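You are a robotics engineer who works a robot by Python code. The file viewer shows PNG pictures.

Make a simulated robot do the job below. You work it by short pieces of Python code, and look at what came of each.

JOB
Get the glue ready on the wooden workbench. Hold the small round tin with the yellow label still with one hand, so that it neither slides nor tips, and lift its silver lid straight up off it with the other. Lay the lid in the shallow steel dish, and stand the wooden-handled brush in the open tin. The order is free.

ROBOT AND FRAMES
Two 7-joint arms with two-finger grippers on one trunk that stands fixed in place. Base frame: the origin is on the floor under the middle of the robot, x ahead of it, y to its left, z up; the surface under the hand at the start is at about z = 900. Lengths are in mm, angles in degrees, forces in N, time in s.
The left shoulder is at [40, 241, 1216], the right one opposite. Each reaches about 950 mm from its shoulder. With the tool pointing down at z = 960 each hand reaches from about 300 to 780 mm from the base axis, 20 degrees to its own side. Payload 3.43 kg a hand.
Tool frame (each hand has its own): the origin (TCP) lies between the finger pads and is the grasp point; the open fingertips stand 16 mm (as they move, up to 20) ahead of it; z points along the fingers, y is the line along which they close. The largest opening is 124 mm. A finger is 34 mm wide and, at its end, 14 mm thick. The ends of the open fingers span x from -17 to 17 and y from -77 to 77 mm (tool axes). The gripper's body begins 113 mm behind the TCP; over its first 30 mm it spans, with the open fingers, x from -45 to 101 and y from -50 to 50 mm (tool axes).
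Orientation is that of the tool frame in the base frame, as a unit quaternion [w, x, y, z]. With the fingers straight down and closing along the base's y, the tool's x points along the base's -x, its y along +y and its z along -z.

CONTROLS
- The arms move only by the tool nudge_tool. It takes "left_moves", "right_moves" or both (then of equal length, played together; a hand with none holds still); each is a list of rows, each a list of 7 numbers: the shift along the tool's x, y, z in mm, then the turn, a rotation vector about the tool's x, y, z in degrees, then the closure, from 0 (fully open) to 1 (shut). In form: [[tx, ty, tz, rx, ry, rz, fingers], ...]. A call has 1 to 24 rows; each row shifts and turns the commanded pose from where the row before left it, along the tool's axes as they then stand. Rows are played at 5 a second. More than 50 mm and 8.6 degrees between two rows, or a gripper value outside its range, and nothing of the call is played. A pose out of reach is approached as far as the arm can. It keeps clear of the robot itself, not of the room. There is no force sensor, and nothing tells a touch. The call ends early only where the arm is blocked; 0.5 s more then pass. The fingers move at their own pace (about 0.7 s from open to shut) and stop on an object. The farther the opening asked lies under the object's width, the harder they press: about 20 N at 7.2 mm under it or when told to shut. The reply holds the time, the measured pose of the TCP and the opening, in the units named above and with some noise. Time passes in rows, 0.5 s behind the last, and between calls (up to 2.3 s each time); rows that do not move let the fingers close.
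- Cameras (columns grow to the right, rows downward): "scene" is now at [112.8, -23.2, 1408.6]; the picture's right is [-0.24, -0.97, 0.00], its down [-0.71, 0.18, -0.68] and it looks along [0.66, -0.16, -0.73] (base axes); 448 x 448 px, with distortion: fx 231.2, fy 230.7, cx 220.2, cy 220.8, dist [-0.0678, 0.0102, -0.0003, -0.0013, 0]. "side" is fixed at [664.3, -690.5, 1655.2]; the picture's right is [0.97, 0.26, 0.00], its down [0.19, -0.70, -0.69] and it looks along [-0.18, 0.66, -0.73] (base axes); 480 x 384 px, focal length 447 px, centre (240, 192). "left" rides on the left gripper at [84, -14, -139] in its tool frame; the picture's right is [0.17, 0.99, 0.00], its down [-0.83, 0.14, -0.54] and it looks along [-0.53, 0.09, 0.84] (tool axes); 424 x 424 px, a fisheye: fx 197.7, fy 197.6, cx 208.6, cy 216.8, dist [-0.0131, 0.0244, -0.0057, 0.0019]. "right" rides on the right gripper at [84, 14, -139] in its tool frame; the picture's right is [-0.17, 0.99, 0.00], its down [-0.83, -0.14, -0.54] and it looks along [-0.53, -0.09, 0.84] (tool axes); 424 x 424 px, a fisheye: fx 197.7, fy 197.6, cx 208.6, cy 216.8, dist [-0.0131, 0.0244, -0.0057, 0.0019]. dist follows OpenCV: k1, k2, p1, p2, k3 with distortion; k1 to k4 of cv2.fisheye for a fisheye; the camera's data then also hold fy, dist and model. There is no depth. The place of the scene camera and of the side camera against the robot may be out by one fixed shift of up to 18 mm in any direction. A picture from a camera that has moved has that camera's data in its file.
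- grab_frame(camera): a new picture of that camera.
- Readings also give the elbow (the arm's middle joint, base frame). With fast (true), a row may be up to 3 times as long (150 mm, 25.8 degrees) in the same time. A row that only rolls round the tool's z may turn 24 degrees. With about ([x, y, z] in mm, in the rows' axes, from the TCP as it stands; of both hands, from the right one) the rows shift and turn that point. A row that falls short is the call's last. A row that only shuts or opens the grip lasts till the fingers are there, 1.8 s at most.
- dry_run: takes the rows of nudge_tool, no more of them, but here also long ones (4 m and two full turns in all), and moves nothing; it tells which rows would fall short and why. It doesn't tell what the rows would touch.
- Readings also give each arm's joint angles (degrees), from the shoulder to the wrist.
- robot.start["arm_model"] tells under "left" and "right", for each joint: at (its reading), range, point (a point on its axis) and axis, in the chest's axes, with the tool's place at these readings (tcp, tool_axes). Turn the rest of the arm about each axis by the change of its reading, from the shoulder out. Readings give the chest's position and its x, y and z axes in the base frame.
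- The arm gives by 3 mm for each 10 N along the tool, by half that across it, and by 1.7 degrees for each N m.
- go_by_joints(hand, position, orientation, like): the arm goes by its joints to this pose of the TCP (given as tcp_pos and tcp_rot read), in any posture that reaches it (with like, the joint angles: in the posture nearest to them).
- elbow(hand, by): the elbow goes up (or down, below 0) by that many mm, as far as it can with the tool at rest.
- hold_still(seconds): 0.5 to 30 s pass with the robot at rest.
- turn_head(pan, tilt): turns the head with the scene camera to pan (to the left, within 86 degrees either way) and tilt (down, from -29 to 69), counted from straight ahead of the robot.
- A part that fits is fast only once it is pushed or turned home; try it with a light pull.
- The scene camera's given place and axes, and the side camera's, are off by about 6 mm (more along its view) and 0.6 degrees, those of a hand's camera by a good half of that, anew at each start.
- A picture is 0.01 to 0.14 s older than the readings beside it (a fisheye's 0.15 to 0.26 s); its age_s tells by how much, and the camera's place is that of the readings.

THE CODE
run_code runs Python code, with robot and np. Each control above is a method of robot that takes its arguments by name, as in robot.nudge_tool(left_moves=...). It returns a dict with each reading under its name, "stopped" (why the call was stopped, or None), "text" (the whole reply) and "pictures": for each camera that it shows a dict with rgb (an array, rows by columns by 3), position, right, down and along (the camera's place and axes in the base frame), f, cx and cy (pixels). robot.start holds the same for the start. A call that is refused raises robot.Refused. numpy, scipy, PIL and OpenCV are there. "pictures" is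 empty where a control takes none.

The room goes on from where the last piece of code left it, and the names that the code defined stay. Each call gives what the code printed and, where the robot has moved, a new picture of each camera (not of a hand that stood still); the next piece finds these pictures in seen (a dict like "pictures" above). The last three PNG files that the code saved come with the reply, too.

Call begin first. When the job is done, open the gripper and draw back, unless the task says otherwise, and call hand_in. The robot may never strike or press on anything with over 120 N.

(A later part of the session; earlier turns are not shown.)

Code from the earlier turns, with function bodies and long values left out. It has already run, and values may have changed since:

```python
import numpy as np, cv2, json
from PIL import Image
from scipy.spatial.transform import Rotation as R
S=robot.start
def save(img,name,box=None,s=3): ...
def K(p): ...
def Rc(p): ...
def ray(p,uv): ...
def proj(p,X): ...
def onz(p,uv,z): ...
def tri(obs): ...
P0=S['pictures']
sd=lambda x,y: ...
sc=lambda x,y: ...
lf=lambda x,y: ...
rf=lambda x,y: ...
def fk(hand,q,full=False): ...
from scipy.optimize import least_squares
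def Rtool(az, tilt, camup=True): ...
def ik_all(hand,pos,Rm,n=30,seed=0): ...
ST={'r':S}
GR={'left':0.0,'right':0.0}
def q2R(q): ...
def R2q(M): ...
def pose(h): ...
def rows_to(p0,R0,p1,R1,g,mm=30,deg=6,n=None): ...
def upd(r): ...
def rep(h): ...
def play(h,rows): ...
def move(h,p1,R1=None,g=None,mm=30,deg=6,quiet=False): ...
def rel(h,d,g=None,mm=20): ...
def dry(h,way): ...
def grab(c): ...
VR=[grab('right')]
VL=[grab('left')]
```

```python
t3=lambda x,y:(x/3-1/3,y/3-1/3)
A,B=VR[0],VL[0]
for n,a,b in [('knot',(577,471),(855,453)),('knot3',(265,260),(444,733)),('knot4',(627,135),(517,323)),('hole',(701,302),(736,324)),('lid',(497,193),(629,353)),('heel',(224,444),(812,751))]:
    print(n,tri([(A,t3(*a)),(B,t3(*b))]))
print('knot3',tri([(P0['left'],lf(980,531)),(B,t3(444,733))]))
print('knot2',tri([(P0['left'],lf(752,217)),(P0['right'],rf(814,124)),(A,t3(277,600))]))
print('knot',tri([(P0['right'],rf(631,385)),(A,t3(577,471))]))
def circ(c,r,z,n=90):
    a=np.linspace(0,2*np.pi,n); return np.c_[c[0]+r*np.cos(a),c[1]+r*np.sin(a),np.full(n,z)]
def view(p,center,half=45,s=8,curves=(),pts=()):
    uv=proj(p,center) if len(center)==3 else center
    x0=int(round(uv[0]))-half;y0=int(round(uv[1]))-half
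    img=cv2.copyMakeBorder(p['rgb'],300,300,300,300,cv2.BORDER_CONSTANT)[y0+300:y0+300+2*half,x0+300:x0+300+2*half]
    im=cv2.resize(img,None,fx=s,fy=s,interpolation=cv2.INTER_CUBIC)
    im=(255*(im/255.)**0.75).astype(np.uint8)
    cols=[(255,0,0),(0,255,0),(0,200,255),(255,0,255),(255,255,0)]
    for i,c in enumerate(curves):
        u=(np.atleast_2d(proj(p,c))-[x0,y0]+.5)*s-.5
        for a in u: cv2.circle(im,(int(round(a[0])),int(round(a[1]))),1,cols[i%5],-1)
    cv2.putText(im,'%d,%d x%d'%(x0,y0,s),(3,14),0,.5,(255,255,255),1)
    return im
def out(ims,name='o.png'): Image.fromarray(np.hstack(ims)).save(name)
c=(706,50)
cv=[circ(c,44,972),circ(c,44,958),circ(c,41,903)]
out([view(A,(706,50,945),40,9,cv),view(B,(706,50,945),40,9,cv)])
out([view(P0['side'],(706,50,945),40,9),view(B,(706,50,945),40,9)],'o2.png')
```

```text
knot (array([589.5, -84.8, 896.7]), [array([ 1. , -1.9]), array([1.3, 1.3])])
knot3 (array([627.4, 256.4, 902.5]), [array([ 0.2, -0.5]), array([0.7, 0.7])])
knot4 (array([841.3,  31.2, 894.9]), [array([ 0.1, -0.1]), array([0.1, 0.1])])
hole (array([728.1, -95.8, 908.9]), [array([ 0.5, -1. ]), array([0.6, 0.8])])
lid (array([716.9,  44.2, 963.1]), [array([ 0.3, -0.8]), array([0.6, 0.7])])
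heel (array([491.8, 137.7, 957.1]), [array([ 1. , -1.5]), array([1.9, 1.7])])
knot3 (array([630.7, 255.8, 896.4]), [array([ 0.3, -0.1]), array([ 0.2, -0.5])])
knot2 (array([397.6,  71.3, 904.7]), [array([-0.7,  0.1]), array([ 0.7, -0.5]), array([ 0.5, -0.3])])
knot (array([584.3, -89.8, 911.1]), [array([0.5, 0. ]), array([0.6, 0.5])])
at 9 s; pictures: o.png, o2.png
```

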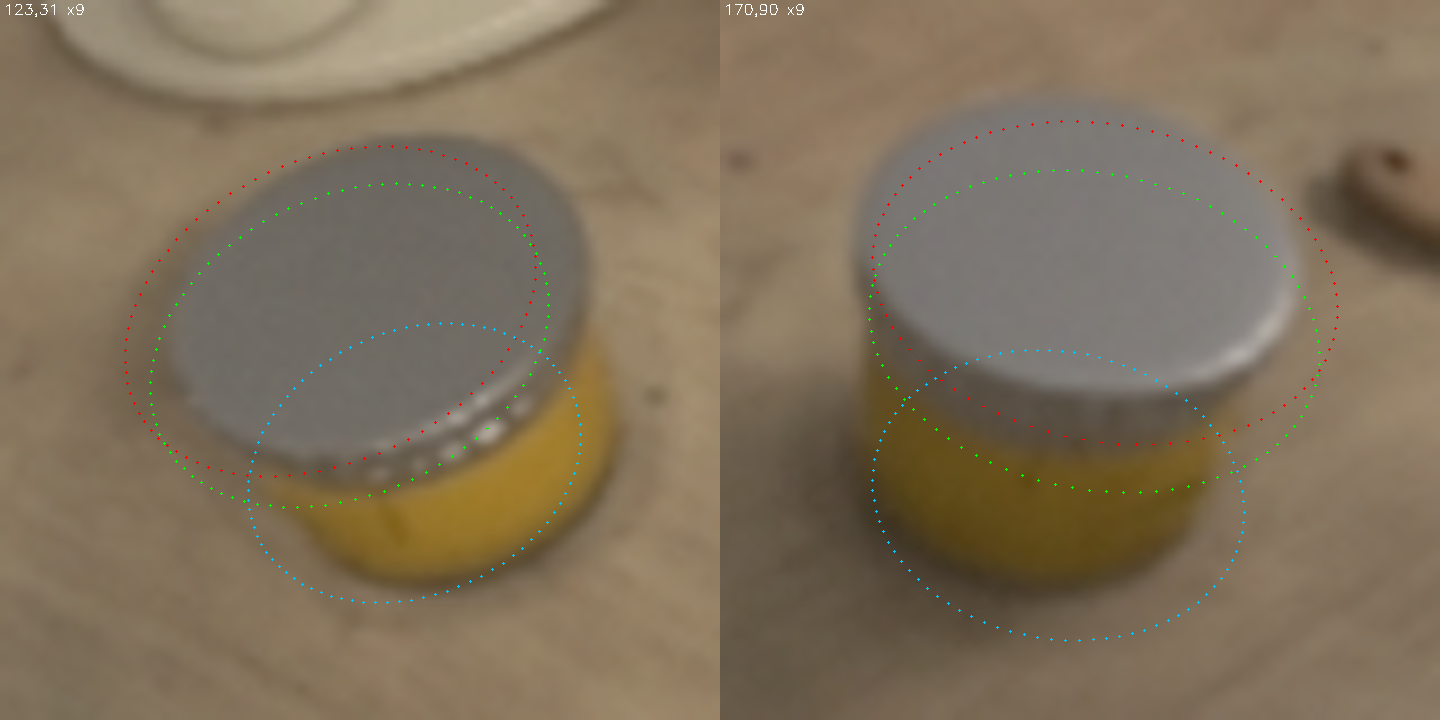

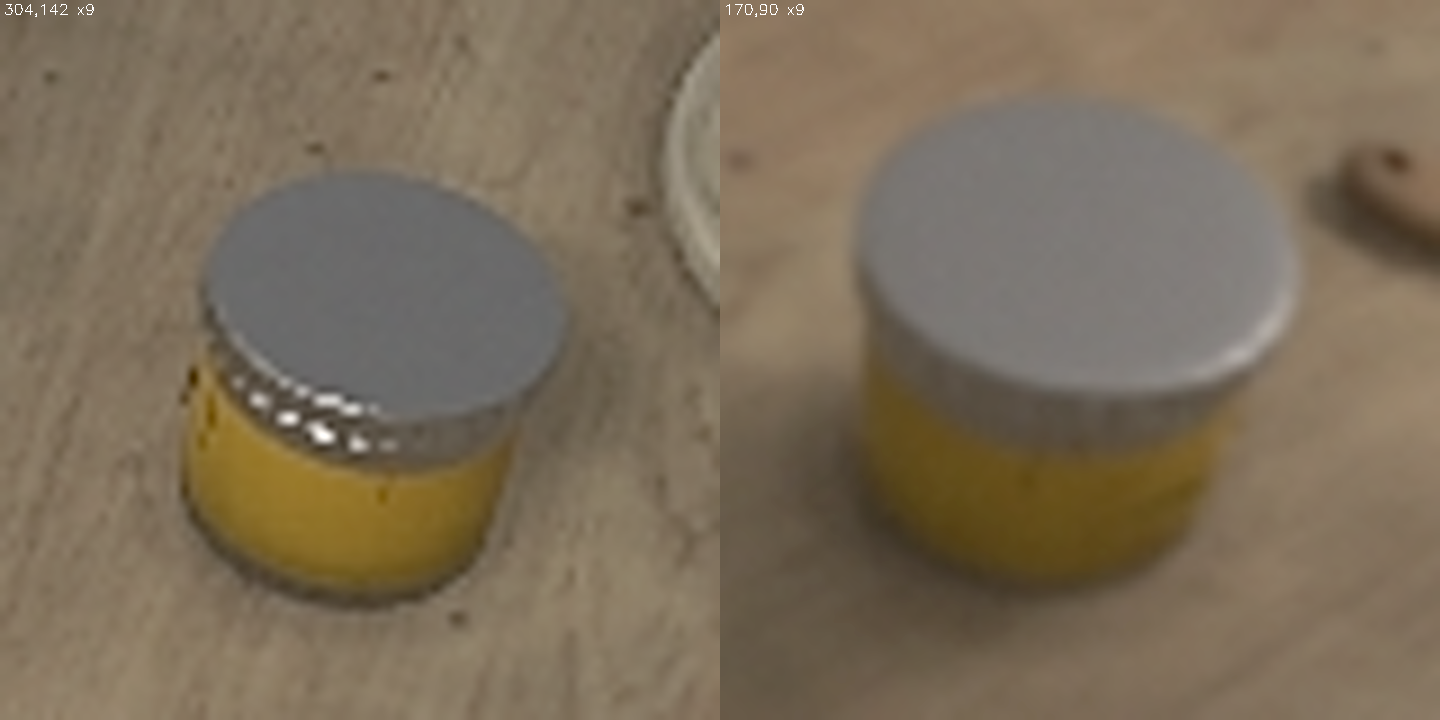

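```python
def shot(h,L):
    p=grab(h); p=dict(p); p['hand']=h; p['tcp']=pose(h); L.append(p); return p
for h,L in(('left',VL),('right',VR)):
    L[0]=dict(L[0]); L[0]['hand']=h; L[0]['tcp']=pose(h)
move('right',(640,-110,1030),Rtool(20,70)); shot('right',VR)
move('right',(660,-10,1050),Rtool(40,62)); shot('right',VR)
move('right',(590,-280,1050),Rtool(0,70)); shot('right',VR)
move('left',(640,135,1030),Rtool(-50,45)); shot('left',VL)
move('left',(635,140,965),Rtool(-50,22)); shot('left',VL)
out([cv2.resize(p['rgb'],None,fx=1.5,fy=1.5) for p in VR[1:]],'r.png')
out([cv2.resize(p['rgb'],None,fx=2,fy=2) for p in VL[1:]],'l.png')
```

```text
right [ 642.4 -108.9 1030. ] az 19.8 tilt 70.4 y [ 34. -94.   0.] w 123.8 q [81.3, 29.4, -70.0, 90.8, -145.4, 109.7, 1.9] el [370.9, -397.7, 1174.5]
right [ 657.4  -12.8 1050.1] az 39.8 tilt 61.8 y [ 64. -76.   0.] w 123.8 q [80.3, 21.8, -67.5, 86.4, -140.6, 98.0, -9.8] el [389.1, -350.6, 1167.8]
right [ 587.4 -278.8 1050.6] az 0.5 tilt 70.0 y [  -0. -100.   -0.] w 123.8 q [79.4, 52.1, -65.4, 106.3, -146.2, 116.0, 11.1] el [287.7, -512.2, 1182.9]
left [ 639.   136.  1028.3] az -49.8 tilt 44.8 y [-77. -64.  -1.] w 124.0 q [71.0, 48.9, -66.4, 102.4, -118.5, 65.9, -18.2] el [294.5, 499.3, 1142.6]
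left [637.6 138.2 964.4] az -49.8 tilt 22.2 y [-76. -65.   0.] w 124.0 q [47.1, 53.3, -58.4, 103.6, -106.2, 27.7, -23.5] el [231.2, 516.5, 1064.2]
at 18 s; pictures: scene, right, left, side, r.png, l.png
```

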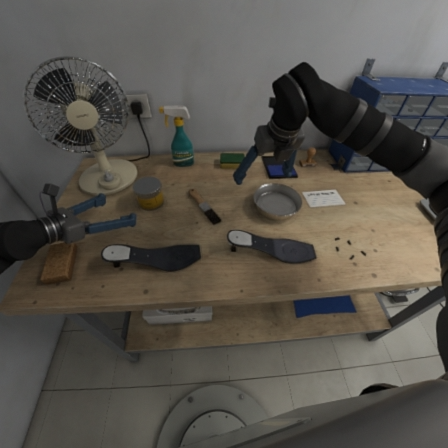

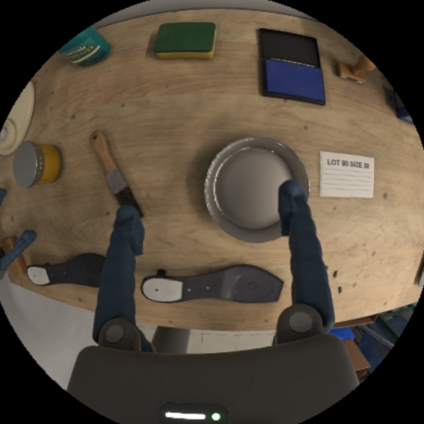

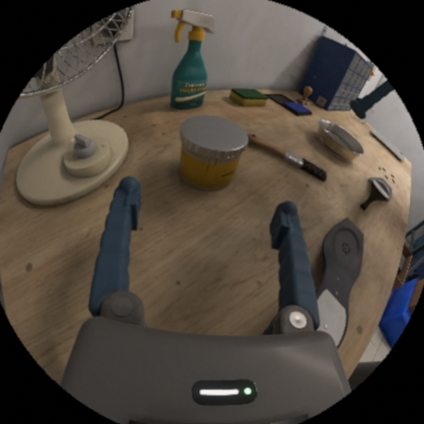

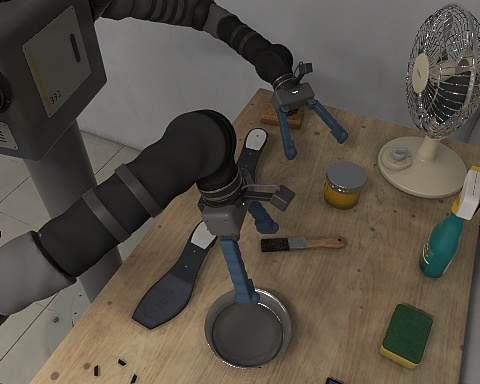

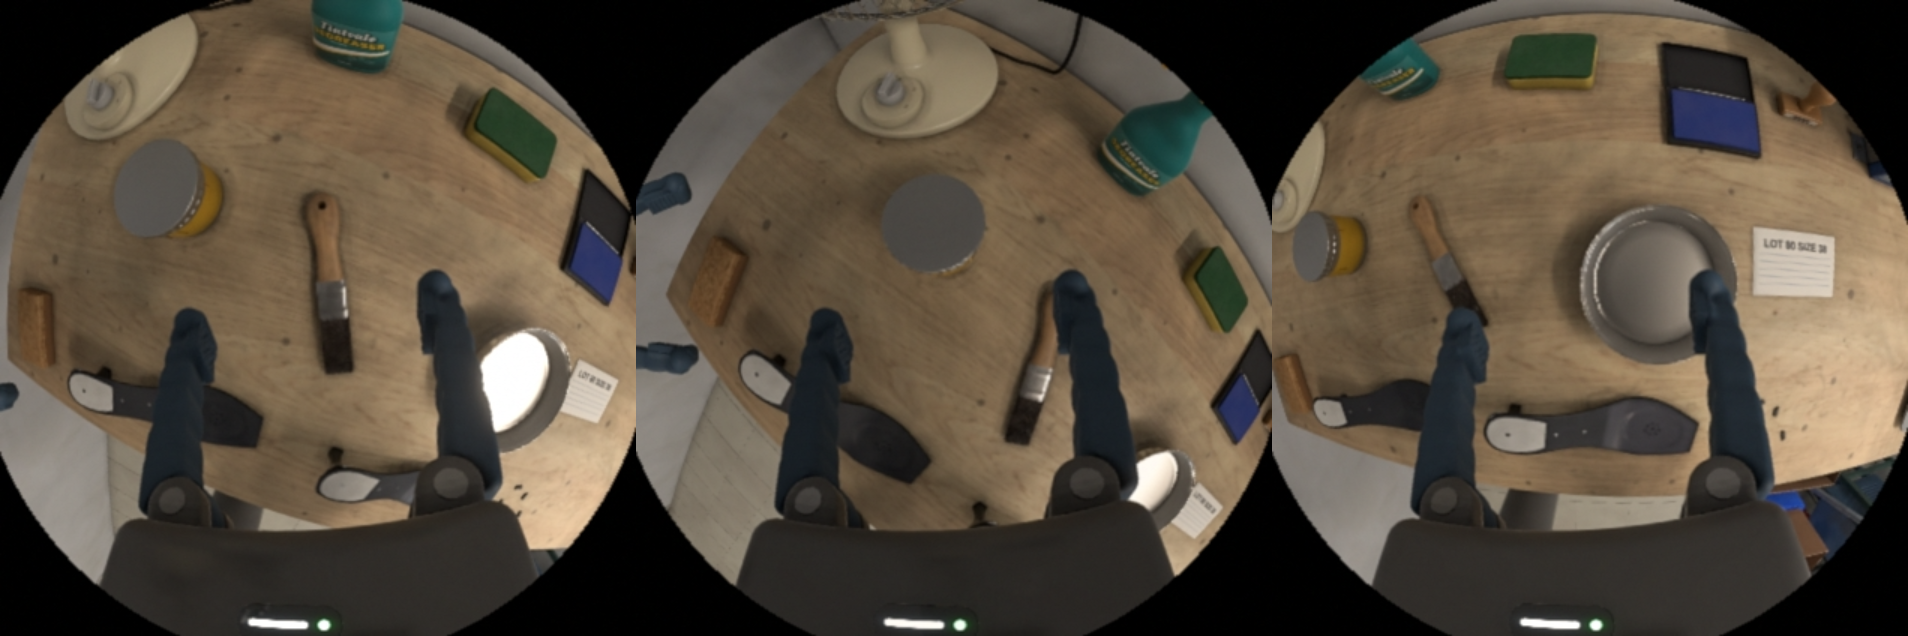

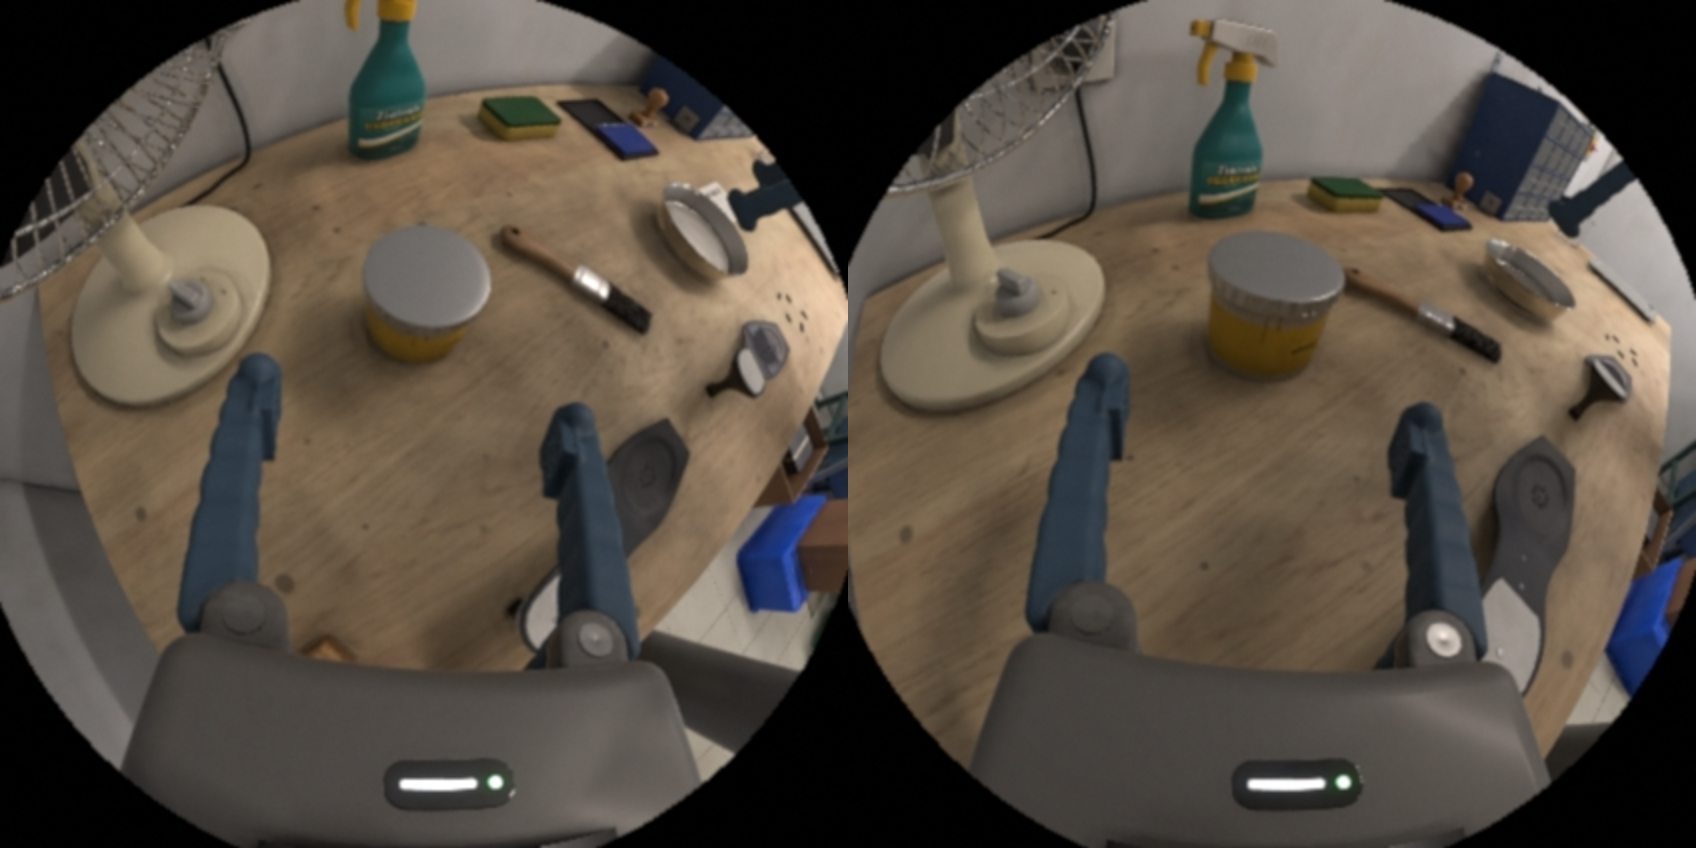

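```python
for h in('left','right'):
    p=dict(P0[h]);p['hand']=h;p['tcp']=(np.array(S[h+'_tcp_pos']),q2R(S[h+'_tcp_rot'])); (VL if h=='left' else VR).append(p)
ps=dict(P0['side']);ps['hand']='side'; pc=dict(P0['scene']);pc['hand']='scene'
VIEWS=VR+VL+[ps,pc]
X0,X1,Y0,Y1=350,950,-520,400
gx,gy=np.meshgrid(np.arange(X0,X1,1.),np.arange(Y0,Y1,1.),indexing='ij')
def ortho(p,z=900):
    u=proj(p,np.c_[gx.ravel(),gy.ravel(),np.full(gx.size,z)]).astype(np.float32).reshape(gx.shape+(2,))
    return cv2.remap(p['rgb'],u[...,0],u[...,1],cv2.INTER_CUBIC),u
def woodmask(o):
    hsv=cv2.cvtColor(cv2.GaussianBlur(o,(0,0),1.5),cv2.COLOR_RGB2HSV)
    return (hsv[...,0]>8)&(hsv[...,0]<22)&(hsv[...,1]>45)&(hsv[...,1]<135)&(hsv[...,2]>50)
OR=[ortho(p) for p in VIEWS]
def hp(o):
    g=np.log(cv2.cvtColor(o,cv2.COLOR_RGB2GRAY).astype(np.float32)+5)
    return cv2.GaussianBlur(g,(0,0),1.5)-cv2.GaussianBlur(g,(0,0),7)
H=[hp(o) for o,u in OR]
excl=np.zeros(gx.shape,bool)
excl|=np.hypot(gx-880,gy-190)<135; excl|=(abs(gx-520)<80)&(abs(gy-295)<60); excl|=(abs(gx-650)<110)&(abs((gy+115)-(gx-650)*.33)<35)
MK=[cv2.erode((woodmask(o)&~excl).astype(np.uint8),np.ones((9,9),np.uint8))>0 for o,u in OR]
def match(i,j,w=22,sr=22):
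    res=[]
    for a in range(w+sr,gx.shape[0]-w-sr,25):
        for b in range(w+sr,gx.shape[1]-w-sr,25):
            if MK[i][a-w:a+w+1,b-w:b+w+1].mean()<.97 or MK[j][a-w:a+w+1,b-w:b+w+1].mean()<.95: continue
            T=H[i][a-w:a+w+1,b-w:b+w+1]; I=H[j][a-w-sr:a+w+sr+1,b-w-sr:b+w+sr+1]
            c=cv2.matchTemplate(I,T,cv2.TM_CCOEFF_NORMED); k=np.unravel_index(c.argmax(),c.shape)
            if c[k]<.72 or min(k)<1 or max(k)>2*sr-1: continue
            s=c[k[0]-1:k[0]+2,k[1]-1:k[1]+2]
            g=np.array([s[2,1]-s[0,1],s[1,2]-s[1,0]])/2
            Hs=np.array([[s[2,1]+s[0,1]-2*s[1,1],(s[2,2]+s[0,0]-s[0,2]-s[2,0])/4],[0,s[1,2]+s[1,0]-2*s[1,1]]]);Hs[1,0]=Hs[0,1]
            if np.linalg.eigvalsh(-Hs).min()<.012: continue
            d=np.array(k)-sr-np.linalg.solve(Hs,g)
            Pi=np.array([gx[a,b],gy[a,b],900]);Pj=Pi+[d[0],d[1],0]
            res.append((proj(VIEWS[i],Pi),proj(VIEWS[j],Pj),d))
    return res
M={}
for i in range(len(VIEWS)):
    for j in range(i+1,len(VIEWS)):
        m=match(i,j)
        if len(m)>=3: M[i,j]=m; print(i,j,len(m),np.median([x[2] for x in m],0),end=' | ')
Image.fromarray(np.vstack([OR[1][0],OR[6][0]])).save('o.png')
```

```text
0 1 148 [0.8 4.4] | 0 2 139 [-0.7  3. ] | 0 3 157 [0.  3.7] | 0 4 67 [ 8.1 -3.2] | 0 5 109 [6.3 4.2] | 0 6 113 [4.6 5.3] | 0 7 67 [6.2 4.3] | 0 8 59 [ 3.1 -3.4] | 0 9 155 [-6.3  4.6] | 0 10 47 [-5.6 17.8] | 1 2 134 [-1.2 -1.1] | 1 3 121 [-0.8 -0.1] | 1 4 47 [ 8.1 -7.8] | 1 5 83 [5.2 0.2] | 1 6 102 [ 3.8 -0.1] | 1 7 57 [ 5.1 -1. ] | 1 8 26 [  1.5 -11.1] | 1 9 134 [-7.4  0.3] | 1 10 37 [-6.8 14.7] | 2 3 113 [-0.5  1.2] | 2 4 38 [ 9.2 -5.8] | 2 5 82 [7.  2.1] | 2 6 85 [4.2 1.7] | 2 7 48 [7.4 0.3] | 2 8 33 [ 5.9 -5.3] | 2 9 130 [-5.8  2. ] | 2 10 43 [-4.  16.4] | 3 4 37 [ 9.1 -7.1] | 3 5 88 [6.5 3. ] | 3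 6 95 [4.5 2.7] | 3 7 44 [6.2 1.4] | 3 8 31 [ 4.  -8.8] | 3 9 135 [-6.   1.5] | 3 10 48 [-5.9 16.2] | 4 5 50 [-1.4  9.6] | 4 6 52 [-4.5 10.3] | 4 7 28 [-2.4  9.9] | 4 8 58 [-3.  0.] | 4 9 30 [-14.   8.] | 4 10 20 [-9.2 17.8] | 5 6 119 [-1.5 -1.5] | 5 7 69 [0.4 0.1] | 5 8 55 [-3.2 -4.5] | 5 9 82 [-12.9   0.7] | 5 10 61 [-12.4  14.1] | 6 7 72 [1.5 1.7] | 6 8 29 [-2.  -2.8] | 6 9 90 [-11.    0.4] | 6 10 47 [-10.5  14.7] | 7 8 17 [-2.8 -4.6] | 7 9 43 [-12.6  -0. ] | 7 10 35 [-12.2  14.3] | 8 9 28 [-9.8  6.6] | 8 10 36 [-8.4 18.4] | 9 10 41 [ 1.1 13. ] |
at 18 s; pictures: o.png
```

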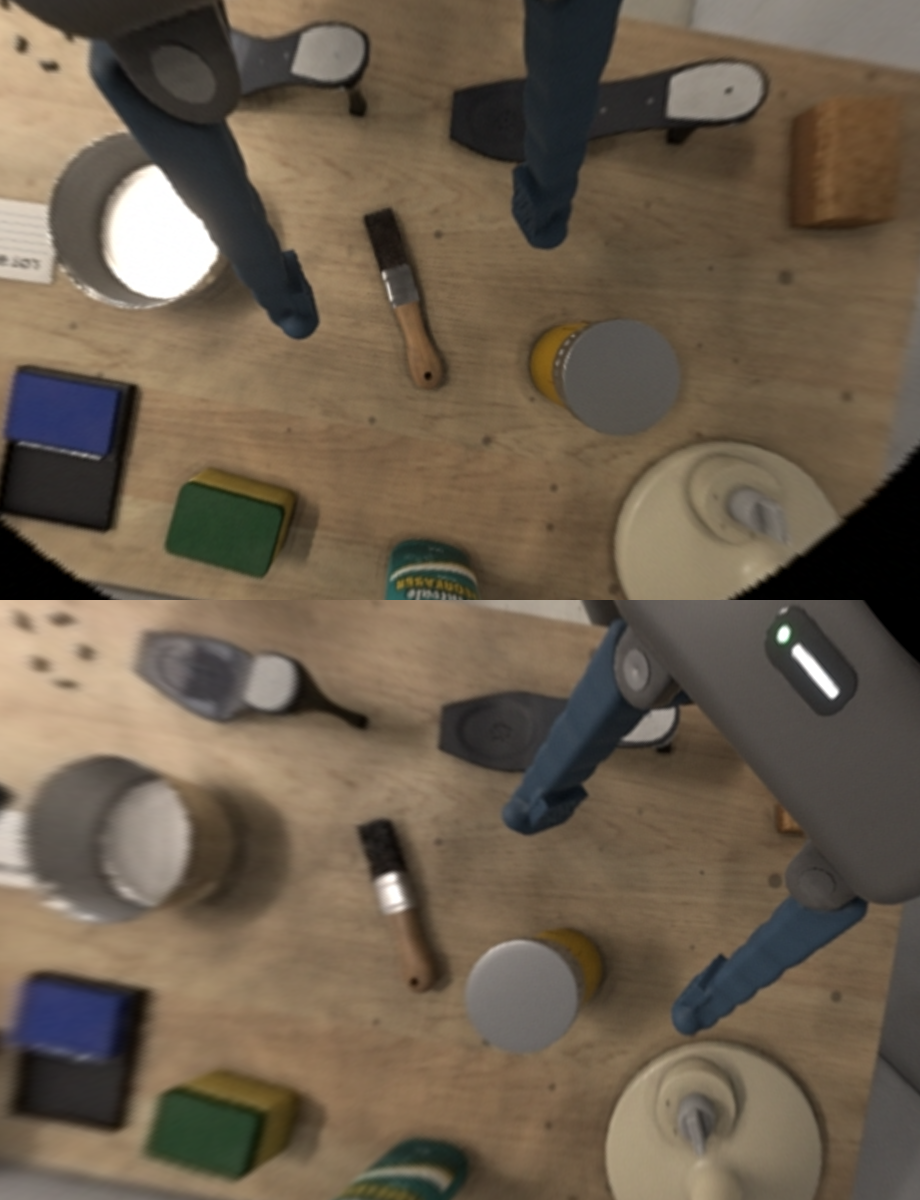

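```python
def corr(p,x,y=None):
    q=dict(p); Rm=Rc(p); U,_,Vt=np.linalg.svd(Rm); Rm=U@Vt
    pos=p['position']+Rm@x[:3]; Rm=Rm@R.from_rotvec(np.radians(x[3:6])).as_matrix()
    if y is not None:
        pos=pos+y[:3]; Rm=R.from_rotvec(np.radians(y[3:6])).as_matrix()@Rm
    q['position']=pos;q['right'],q['down'],q['along']=Rm.T
    return q
names=['right','left','side','scene']
NV=len(VIEWS)
def camdirs(p,uv): return np.atleast_2d(ray(p,uv))@np.linalg.inv(Rc(p)).T
MM={k:(camdirs(VIEWS[k[0]],[m[0] for m in v]),camdirs(VIEWS[k[1]],[m[1] for m in v])) for k,v in M.items()}
def cams(x):
    return [corr(p,x[1+6*names.index(p['hand']):][:6],x[25+6*i:][:6]) for i,p in enumerate(VIEWS)]
def res(x):
    C=cams(x);o=[]
    for (i,j),(a,b) in MM.items():
        d=a@Rc(C[i]).T;Pi=C[i]['position']+d*((x[0]-C[i]['position'][2])/d[:,2])[:,None]
        d=b@Rc(C[j]).T;Pj=C[j]['position']+d*((x[0]-C[j]['position'][2])/d[:,2])[:,None]
        o.append((Pi-Pj)[:,:2].ravel()/1.5)
    o.append(x[1:13]/np.tile([2.5,2.5,3.5,.35,.35,.35],2)); o.append(x[13:25]/np.tile([12,12,14,.7,.7,.7],2))
    o.append(x[25:]/np.tile([.6,.6,.6,.2,.2,.2],NV))
    return np.concatenate(o)
x0=np.zeros(25+6*NV);x0[0]=900
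sol=least_squares(res,x0,loss='soft_l1',max_nfev=25)
np.set_printoptions(precision=2)
x=sol.x;print(x[0],x[1:25].reshape(4,6),x[25:].reshape(-1,6),np.median(abs(res(x)))*1.5)
cov=np.linalg.inv(sol.jac.T@sol.jac);print(np.sqrt(np.diag(cov))[:13])
CC=cams(x); MOUNT={n:x[1+6*i:][:6] for i,n in enumerate(names)}; ZT=x[0]
```

```text
895.808450651489 [[  2.97  -4.1    6.87   0.19   0.09  -0.01]
 [ -0.05   0.39  -0.39   0.02   0.18   0.15]
 [  0.97   5.01  -4.81  -0.18   0.39  -0.09]
 [ 14.08 -12.92  -0.33  -0.45   0.31   0.14]] [[ 0.02  0.52  0.9  -0.   -0.    0.17]
 [-0.07 -1.59 -0.09  0.02 -0.05  0.24]
 [-0.17 -1.69 -1.21 -0.18 -0.02 -0.29]
 [ 0.62  0.93  0.37  0.11 -0.27  0.  ]
 [-0.03  0.09 -0.51  0.04 -0.1  -0.15]
 [-0.64  0.19  0.66  0.12 -0.1  -0.48]
 [-0.22  1.54 -0.27 -0.2  -0.04  0.01]
 [ 0.52 -0.91  0.4   0.16  0.59 -0.05]
 [ 0.06 -0.06 -0.41 -0.09  0.18  0.15]
 [ 0.01 -0.01 -0.   -0.01 -0.03 -0.01]
 [ 0.01 -0.03  0.02 -0.    0.03 -0.02]] 0.1854293253117305
[1.62 0.63 0.71 1.89 0.1  0.1  0.14 0.57 0.55 2.04 0.13 0.13 0.15]
at 18 s; pictures: none, as the robot has not moved
```

```python
def toolcam(h,rgb):
    s=1 if h=='right' else -1
    # mean nominal camera in tool frame
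    L=VR if h=='right' else VL
    pos=np.mean([p['tcp'][1].T@(p['position']-p['tcp'][0]) for p in L],0)
    Rm=R.from_matrix([p['tcp'][1].T@Rc(p) for p in L]).mean().as_matrix()
    q=dict(L[0]);q['position']=np.array([84,14.*s,-139]);q['right'],q['down'],q['along']=Rm.T;q['rgb']=rgb
    print(pos,Rm.T)
    return corr(q,MOUNT[h])
def sph(p,c,r,n=40):
    c=np.array(c,float);d=c-p['position'];d/=np.linalg.norm(d);a=np.cross(d,[1,0,0]);a/=np.linalg.norm(a);b=np.cross(d,a)
    t=np.linspace(0,2*np.pi,n)[:,None];return c+r*(a*np.cos(t)+b*np.sin(t))
ims=[]
for h,L in(('left',VL),('right',VR)):
    T=toolcam(h,L[2]['rgb'])
    for s in(-1,1):
        ims.append(view(T,(0,70*s,0),25,8,[sph(T,(10,70*s,9),7),sph(T,(-10,70*s,9),7),np.array([[xx,62*s,zz] for xx in(-10,10) for zz in range(-20,16,3)])]))
out(ims,'f.png')
print(tri([(CC[0],t3(497,193)),(CC[5],t3(629,353)),(CC[9],sd(667,341)),(CC[2],((934-636)/1.5-.17,223/1.5-.17))]))
c=tri([(CC[0],t3(497,193)),(CC[5],t3(629,353)),(CC[9],sd(667,341)),(CC[2],((934-636)/1.5-.17,223/1.5-.17))])[0]
cv=[circ(c,43,c[2]),circ(c,43,c[2]-14),circ(c,39.5,ZT)]
Image.fromarray(np.vstack([np.hstack([view(CC[i],(c[0],c[1],940),45,6,cv) for i in ii]) for ii in((1,2,3),(6,7,9))])).save('o.png')
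```

```text
[  83.17  -13.46 -138.63] [[ 0.17  0.99  0.  ]
 [-0.83  0.14 -0.54]
 [-0.53  0.09  0.84]]
[  83.28   13.7  -139.35] [[-0.17  0.99  0.  ]
 [-0.83 -0.14 -0.54]
 [-0.53 -0.09  0.84]]
(array([716.8 ,  41.11, 963.66]), [array([-0.5, -0.4]), array([ 0. , -0.4]), array([-0.4,  0.9]), array([-0.5, -0.3])])
at 18 s; pictures: f.png, o.png
```

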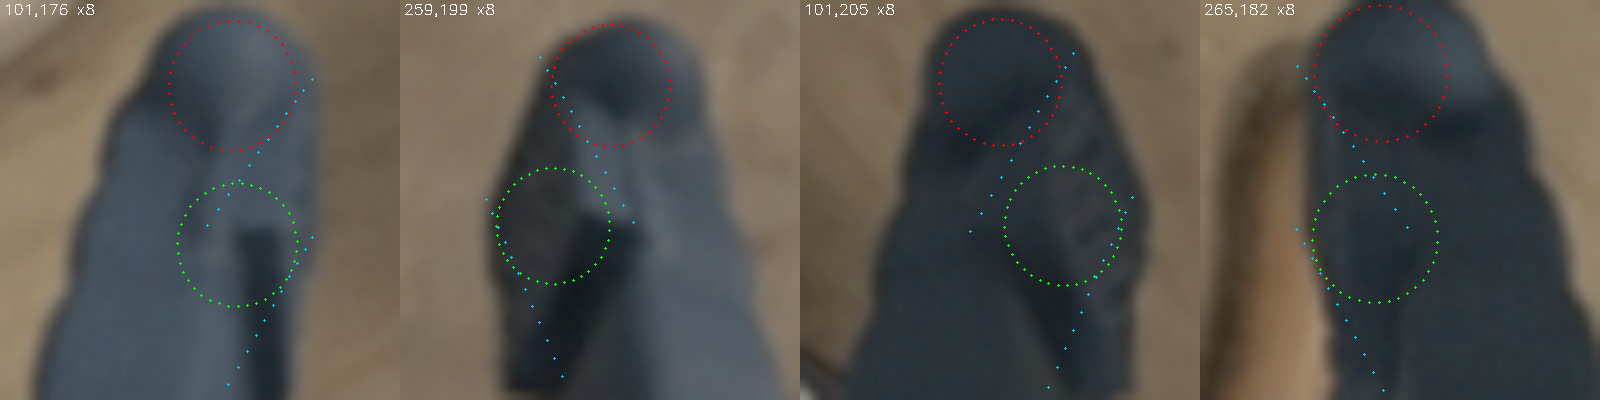

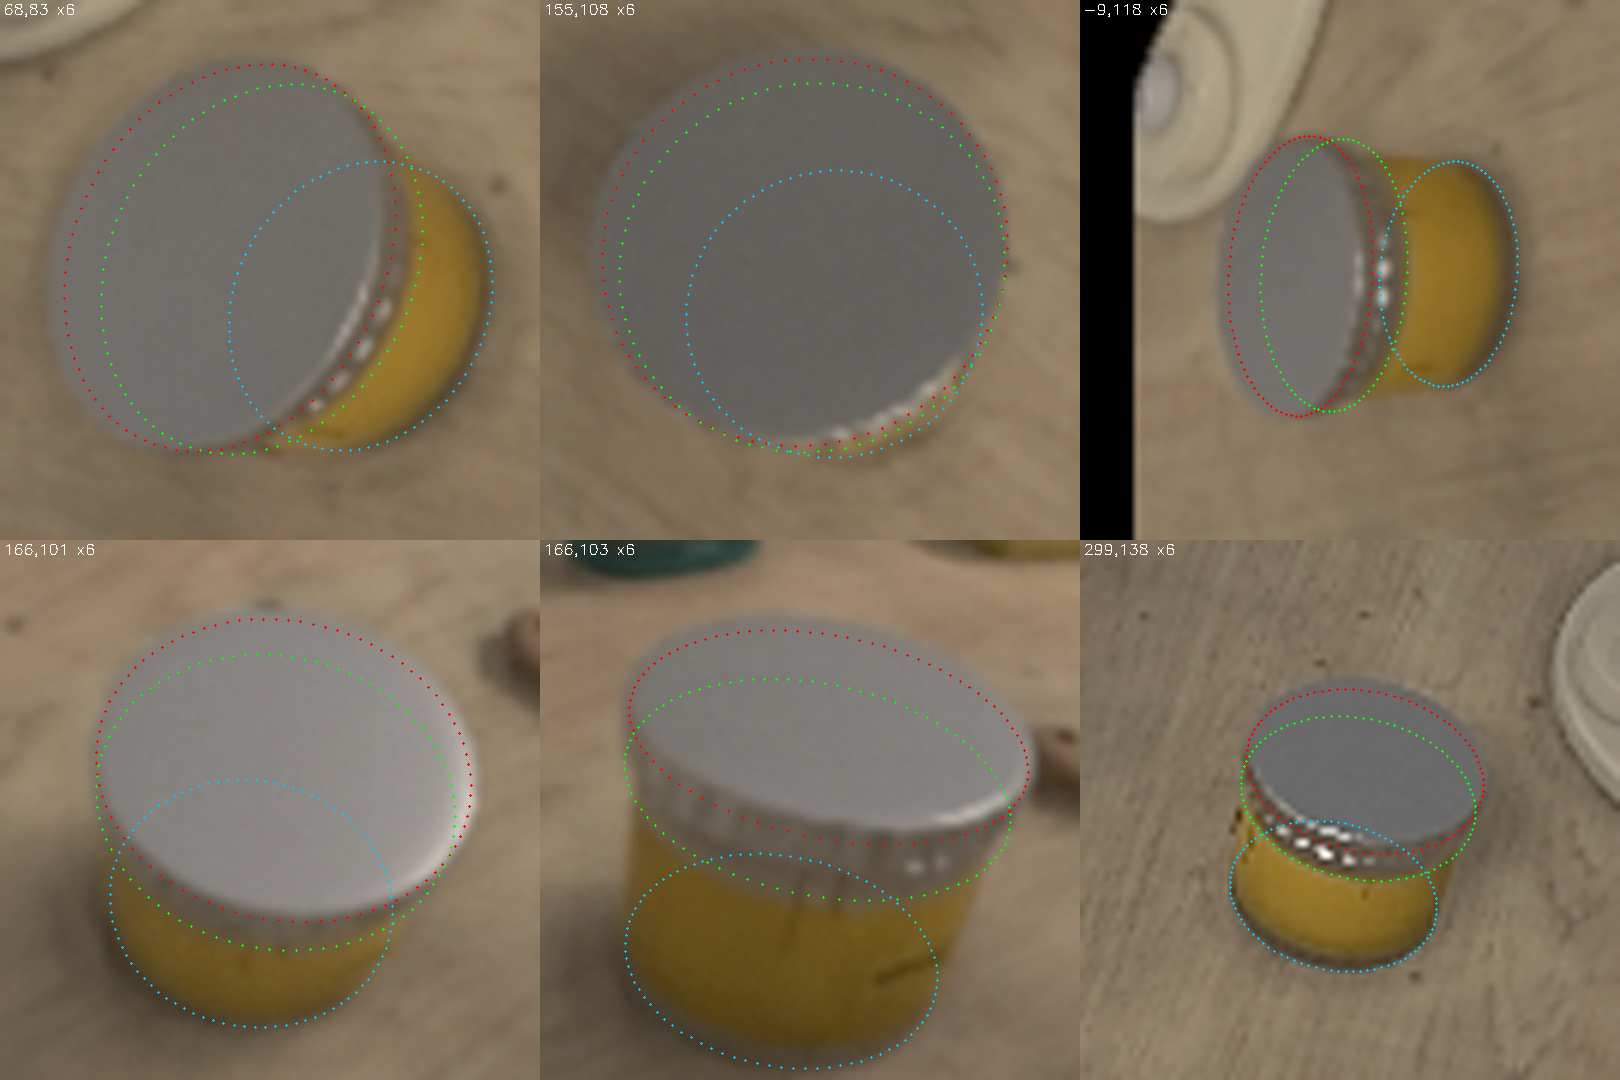

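```python
np.set_printoptions(precision=1)
TIN=np.array([716.8,41.2])
RL=Rtool(-50,20)
hz=np.array([np.cos(np.radians(-50)),np.sin(np.radians(-50)),0])
def cshot(h):
    p=grab(h); q=corr(p,MOUNT[h]); q['tcp']=pose(h); q['hand']=h; return q
move('left',np.r_[TIN,930]-hz*70,RL,mm=15)
pl=cshot('left')
c=TIN
cv=[circ(c,43,967),circ(c,43,958),circ(c,40,ZT)]
out([view(pl,(c[0],c[1],935),60,7),view(pl,(c[0],c[1],935),60,7,cv)])
```

```text
left [668.9  95.7 929.7] az -50.0 tilt 19.8 y [-77. -64.   0.] w 124.0 q [46.6, 43.6, -59.8, 93.8, -104.3, 24.0, -29.0] el [256.0, 473.8, 1033.6]
at 19 s; pictures: scene, left, side, o.png
```

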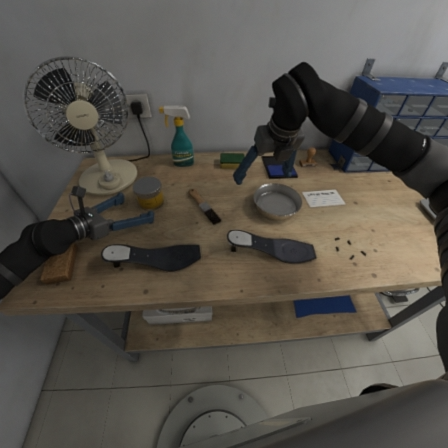

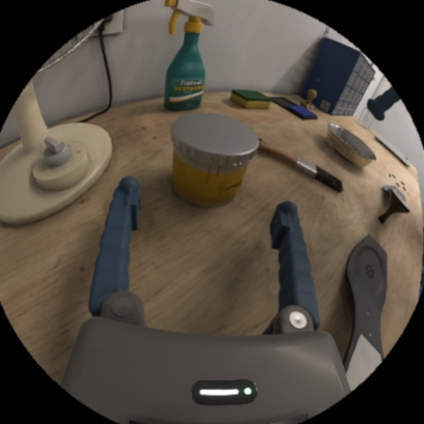

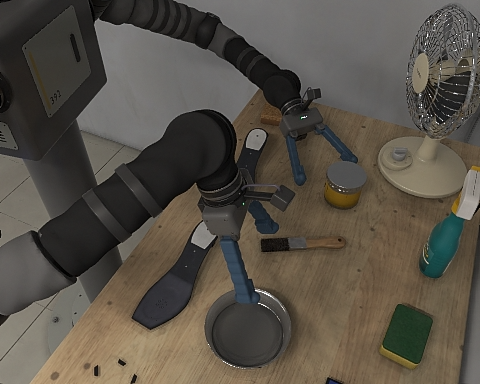

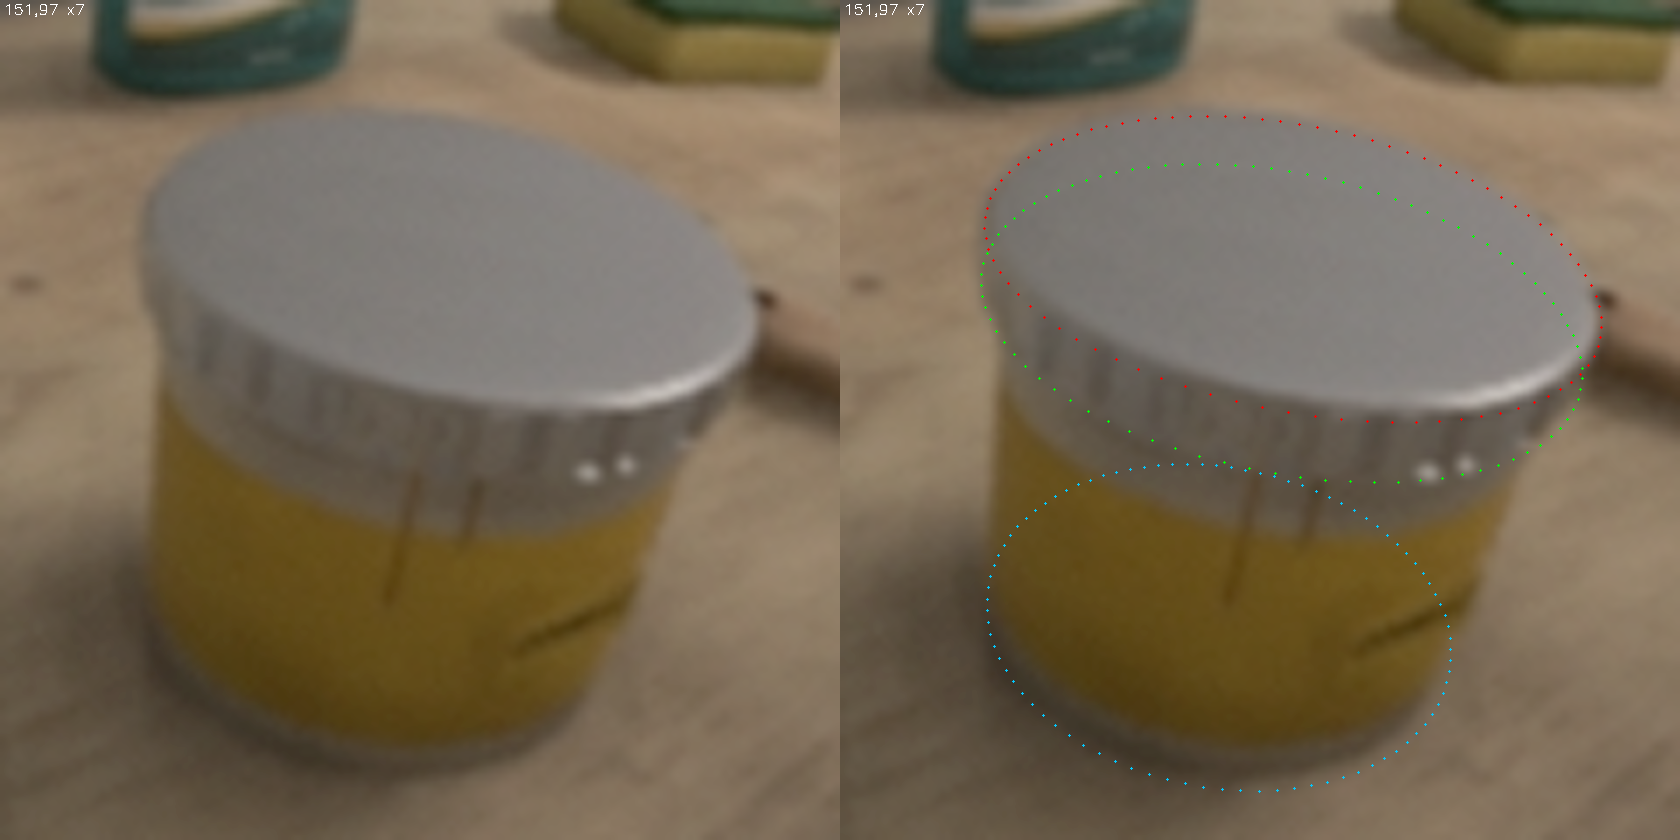

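```python
move('left',np.r_[TIN,926]-hz*20,RL,mm=12)
move('left',np.r_[TIN,926],RL,mm=8)
r=play('left',[[0,0,0,0,0,0,1-98/124]]*2); rep('left')
pl=cshot('left')
cv=[circ(TIN,43,968),circ(TIN,43,958),circ(TIN,40,ZT),circ(TIN,40,926)]
out([view(pl,(210,205),100,4),view(pl,(210,205),100,4,cv)])
```

```text
left [704.6  55.8 927.4] az -50.0 tilt 20.2 y [-77. -64.  -0.] w 124.0 q [50.3, 35.6, -61.3, 85.4, -106.1, 25.2, -29.7] el [291.6, 435.0, 1025.4]
left [715.3  41.2 925.9] az -50.3 tilt 19.8 y [-77. -64.   0.] w 124.0 q [51.1, 32.9, -61.5, 82.3, -105.0, 25.1, -31.2] el [298.4, 417.1, 1025.5]
left [715.7  39.3 924.3] az -50.3 tilt 19.8 y [-77. -64.   0.] w 98.1 q [51.1, 32.8, -61.5, 82.2, -104.9, 25.1, -31.4] el [299.8, 418.4, 1023.9]
at 22 s; pictures: scene, left, side, o.png
```

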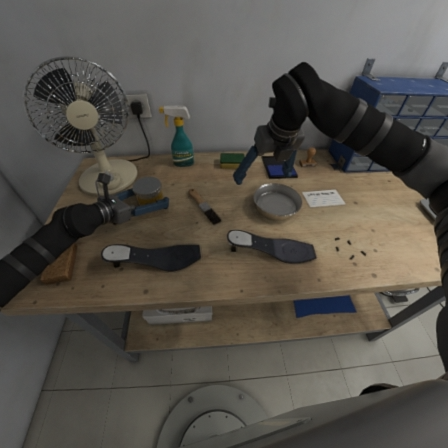

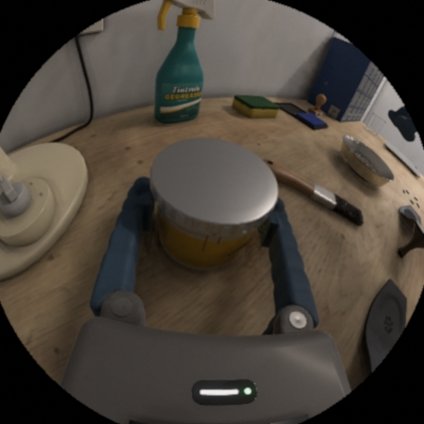

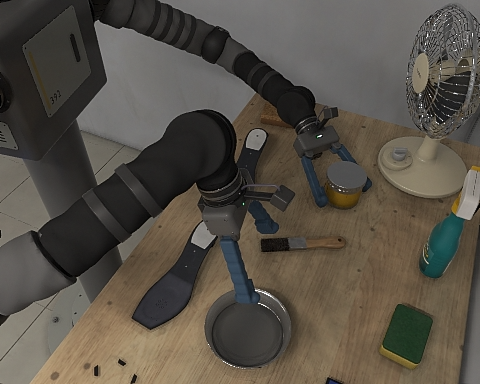

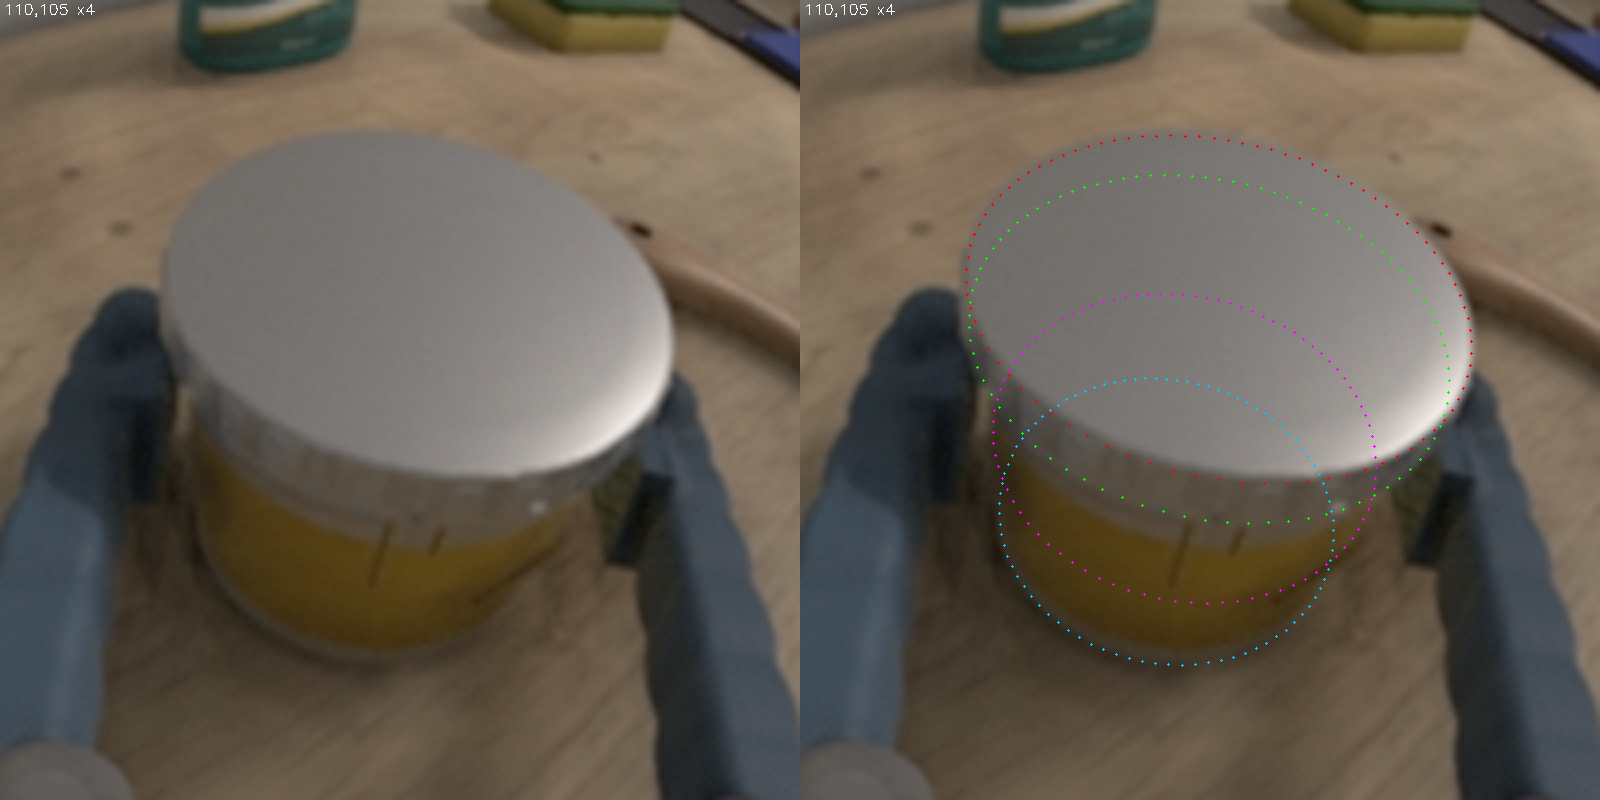

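```python
r=play('left',[[0,-2.5,0,0,0,0,1-98/124],[0,0,0,0,0,0,1-88/124],[0,0,0,0,0,0,1-88/124]]); rep('left')
pl=cshot('left'); sd0=grab('side')
T=toolcam('left',pl['rgb']); p,Rm=pose('left'); Rm=RL
def tc(c): return (c-np.r_[TIN,925])@RL
cv=[tc(circ(TIN,43,968)),tc(circ(TIN,40,ZT)),tc(circ(TIN,40,926)),np.array([[xx,44*s,zz] for s in(-1,1) for xx in(-10,10) for zz in range(-20,16,3)])]
out([view(T,(210,205),90,5),view(T,(210,205),90,5,cv)])
```

```text
left [718.5  42.2 925.2] az -50.3 tilt 19.8 y [-77. -64.   0.] w 88.0 q [51.2, 32.7, -61.3, 81.6, -103.8, 25.2, -32.6] el [301.5, 415.5, 1025.8]
[  83.2  -13.5 -138.6] [[ 0.2  1.   0. ]
 [-0.8  0.1 -0.5]
 [-0.5  0.1  0.8]]
at 23 s; pictures: scene, left, side, o.png
```

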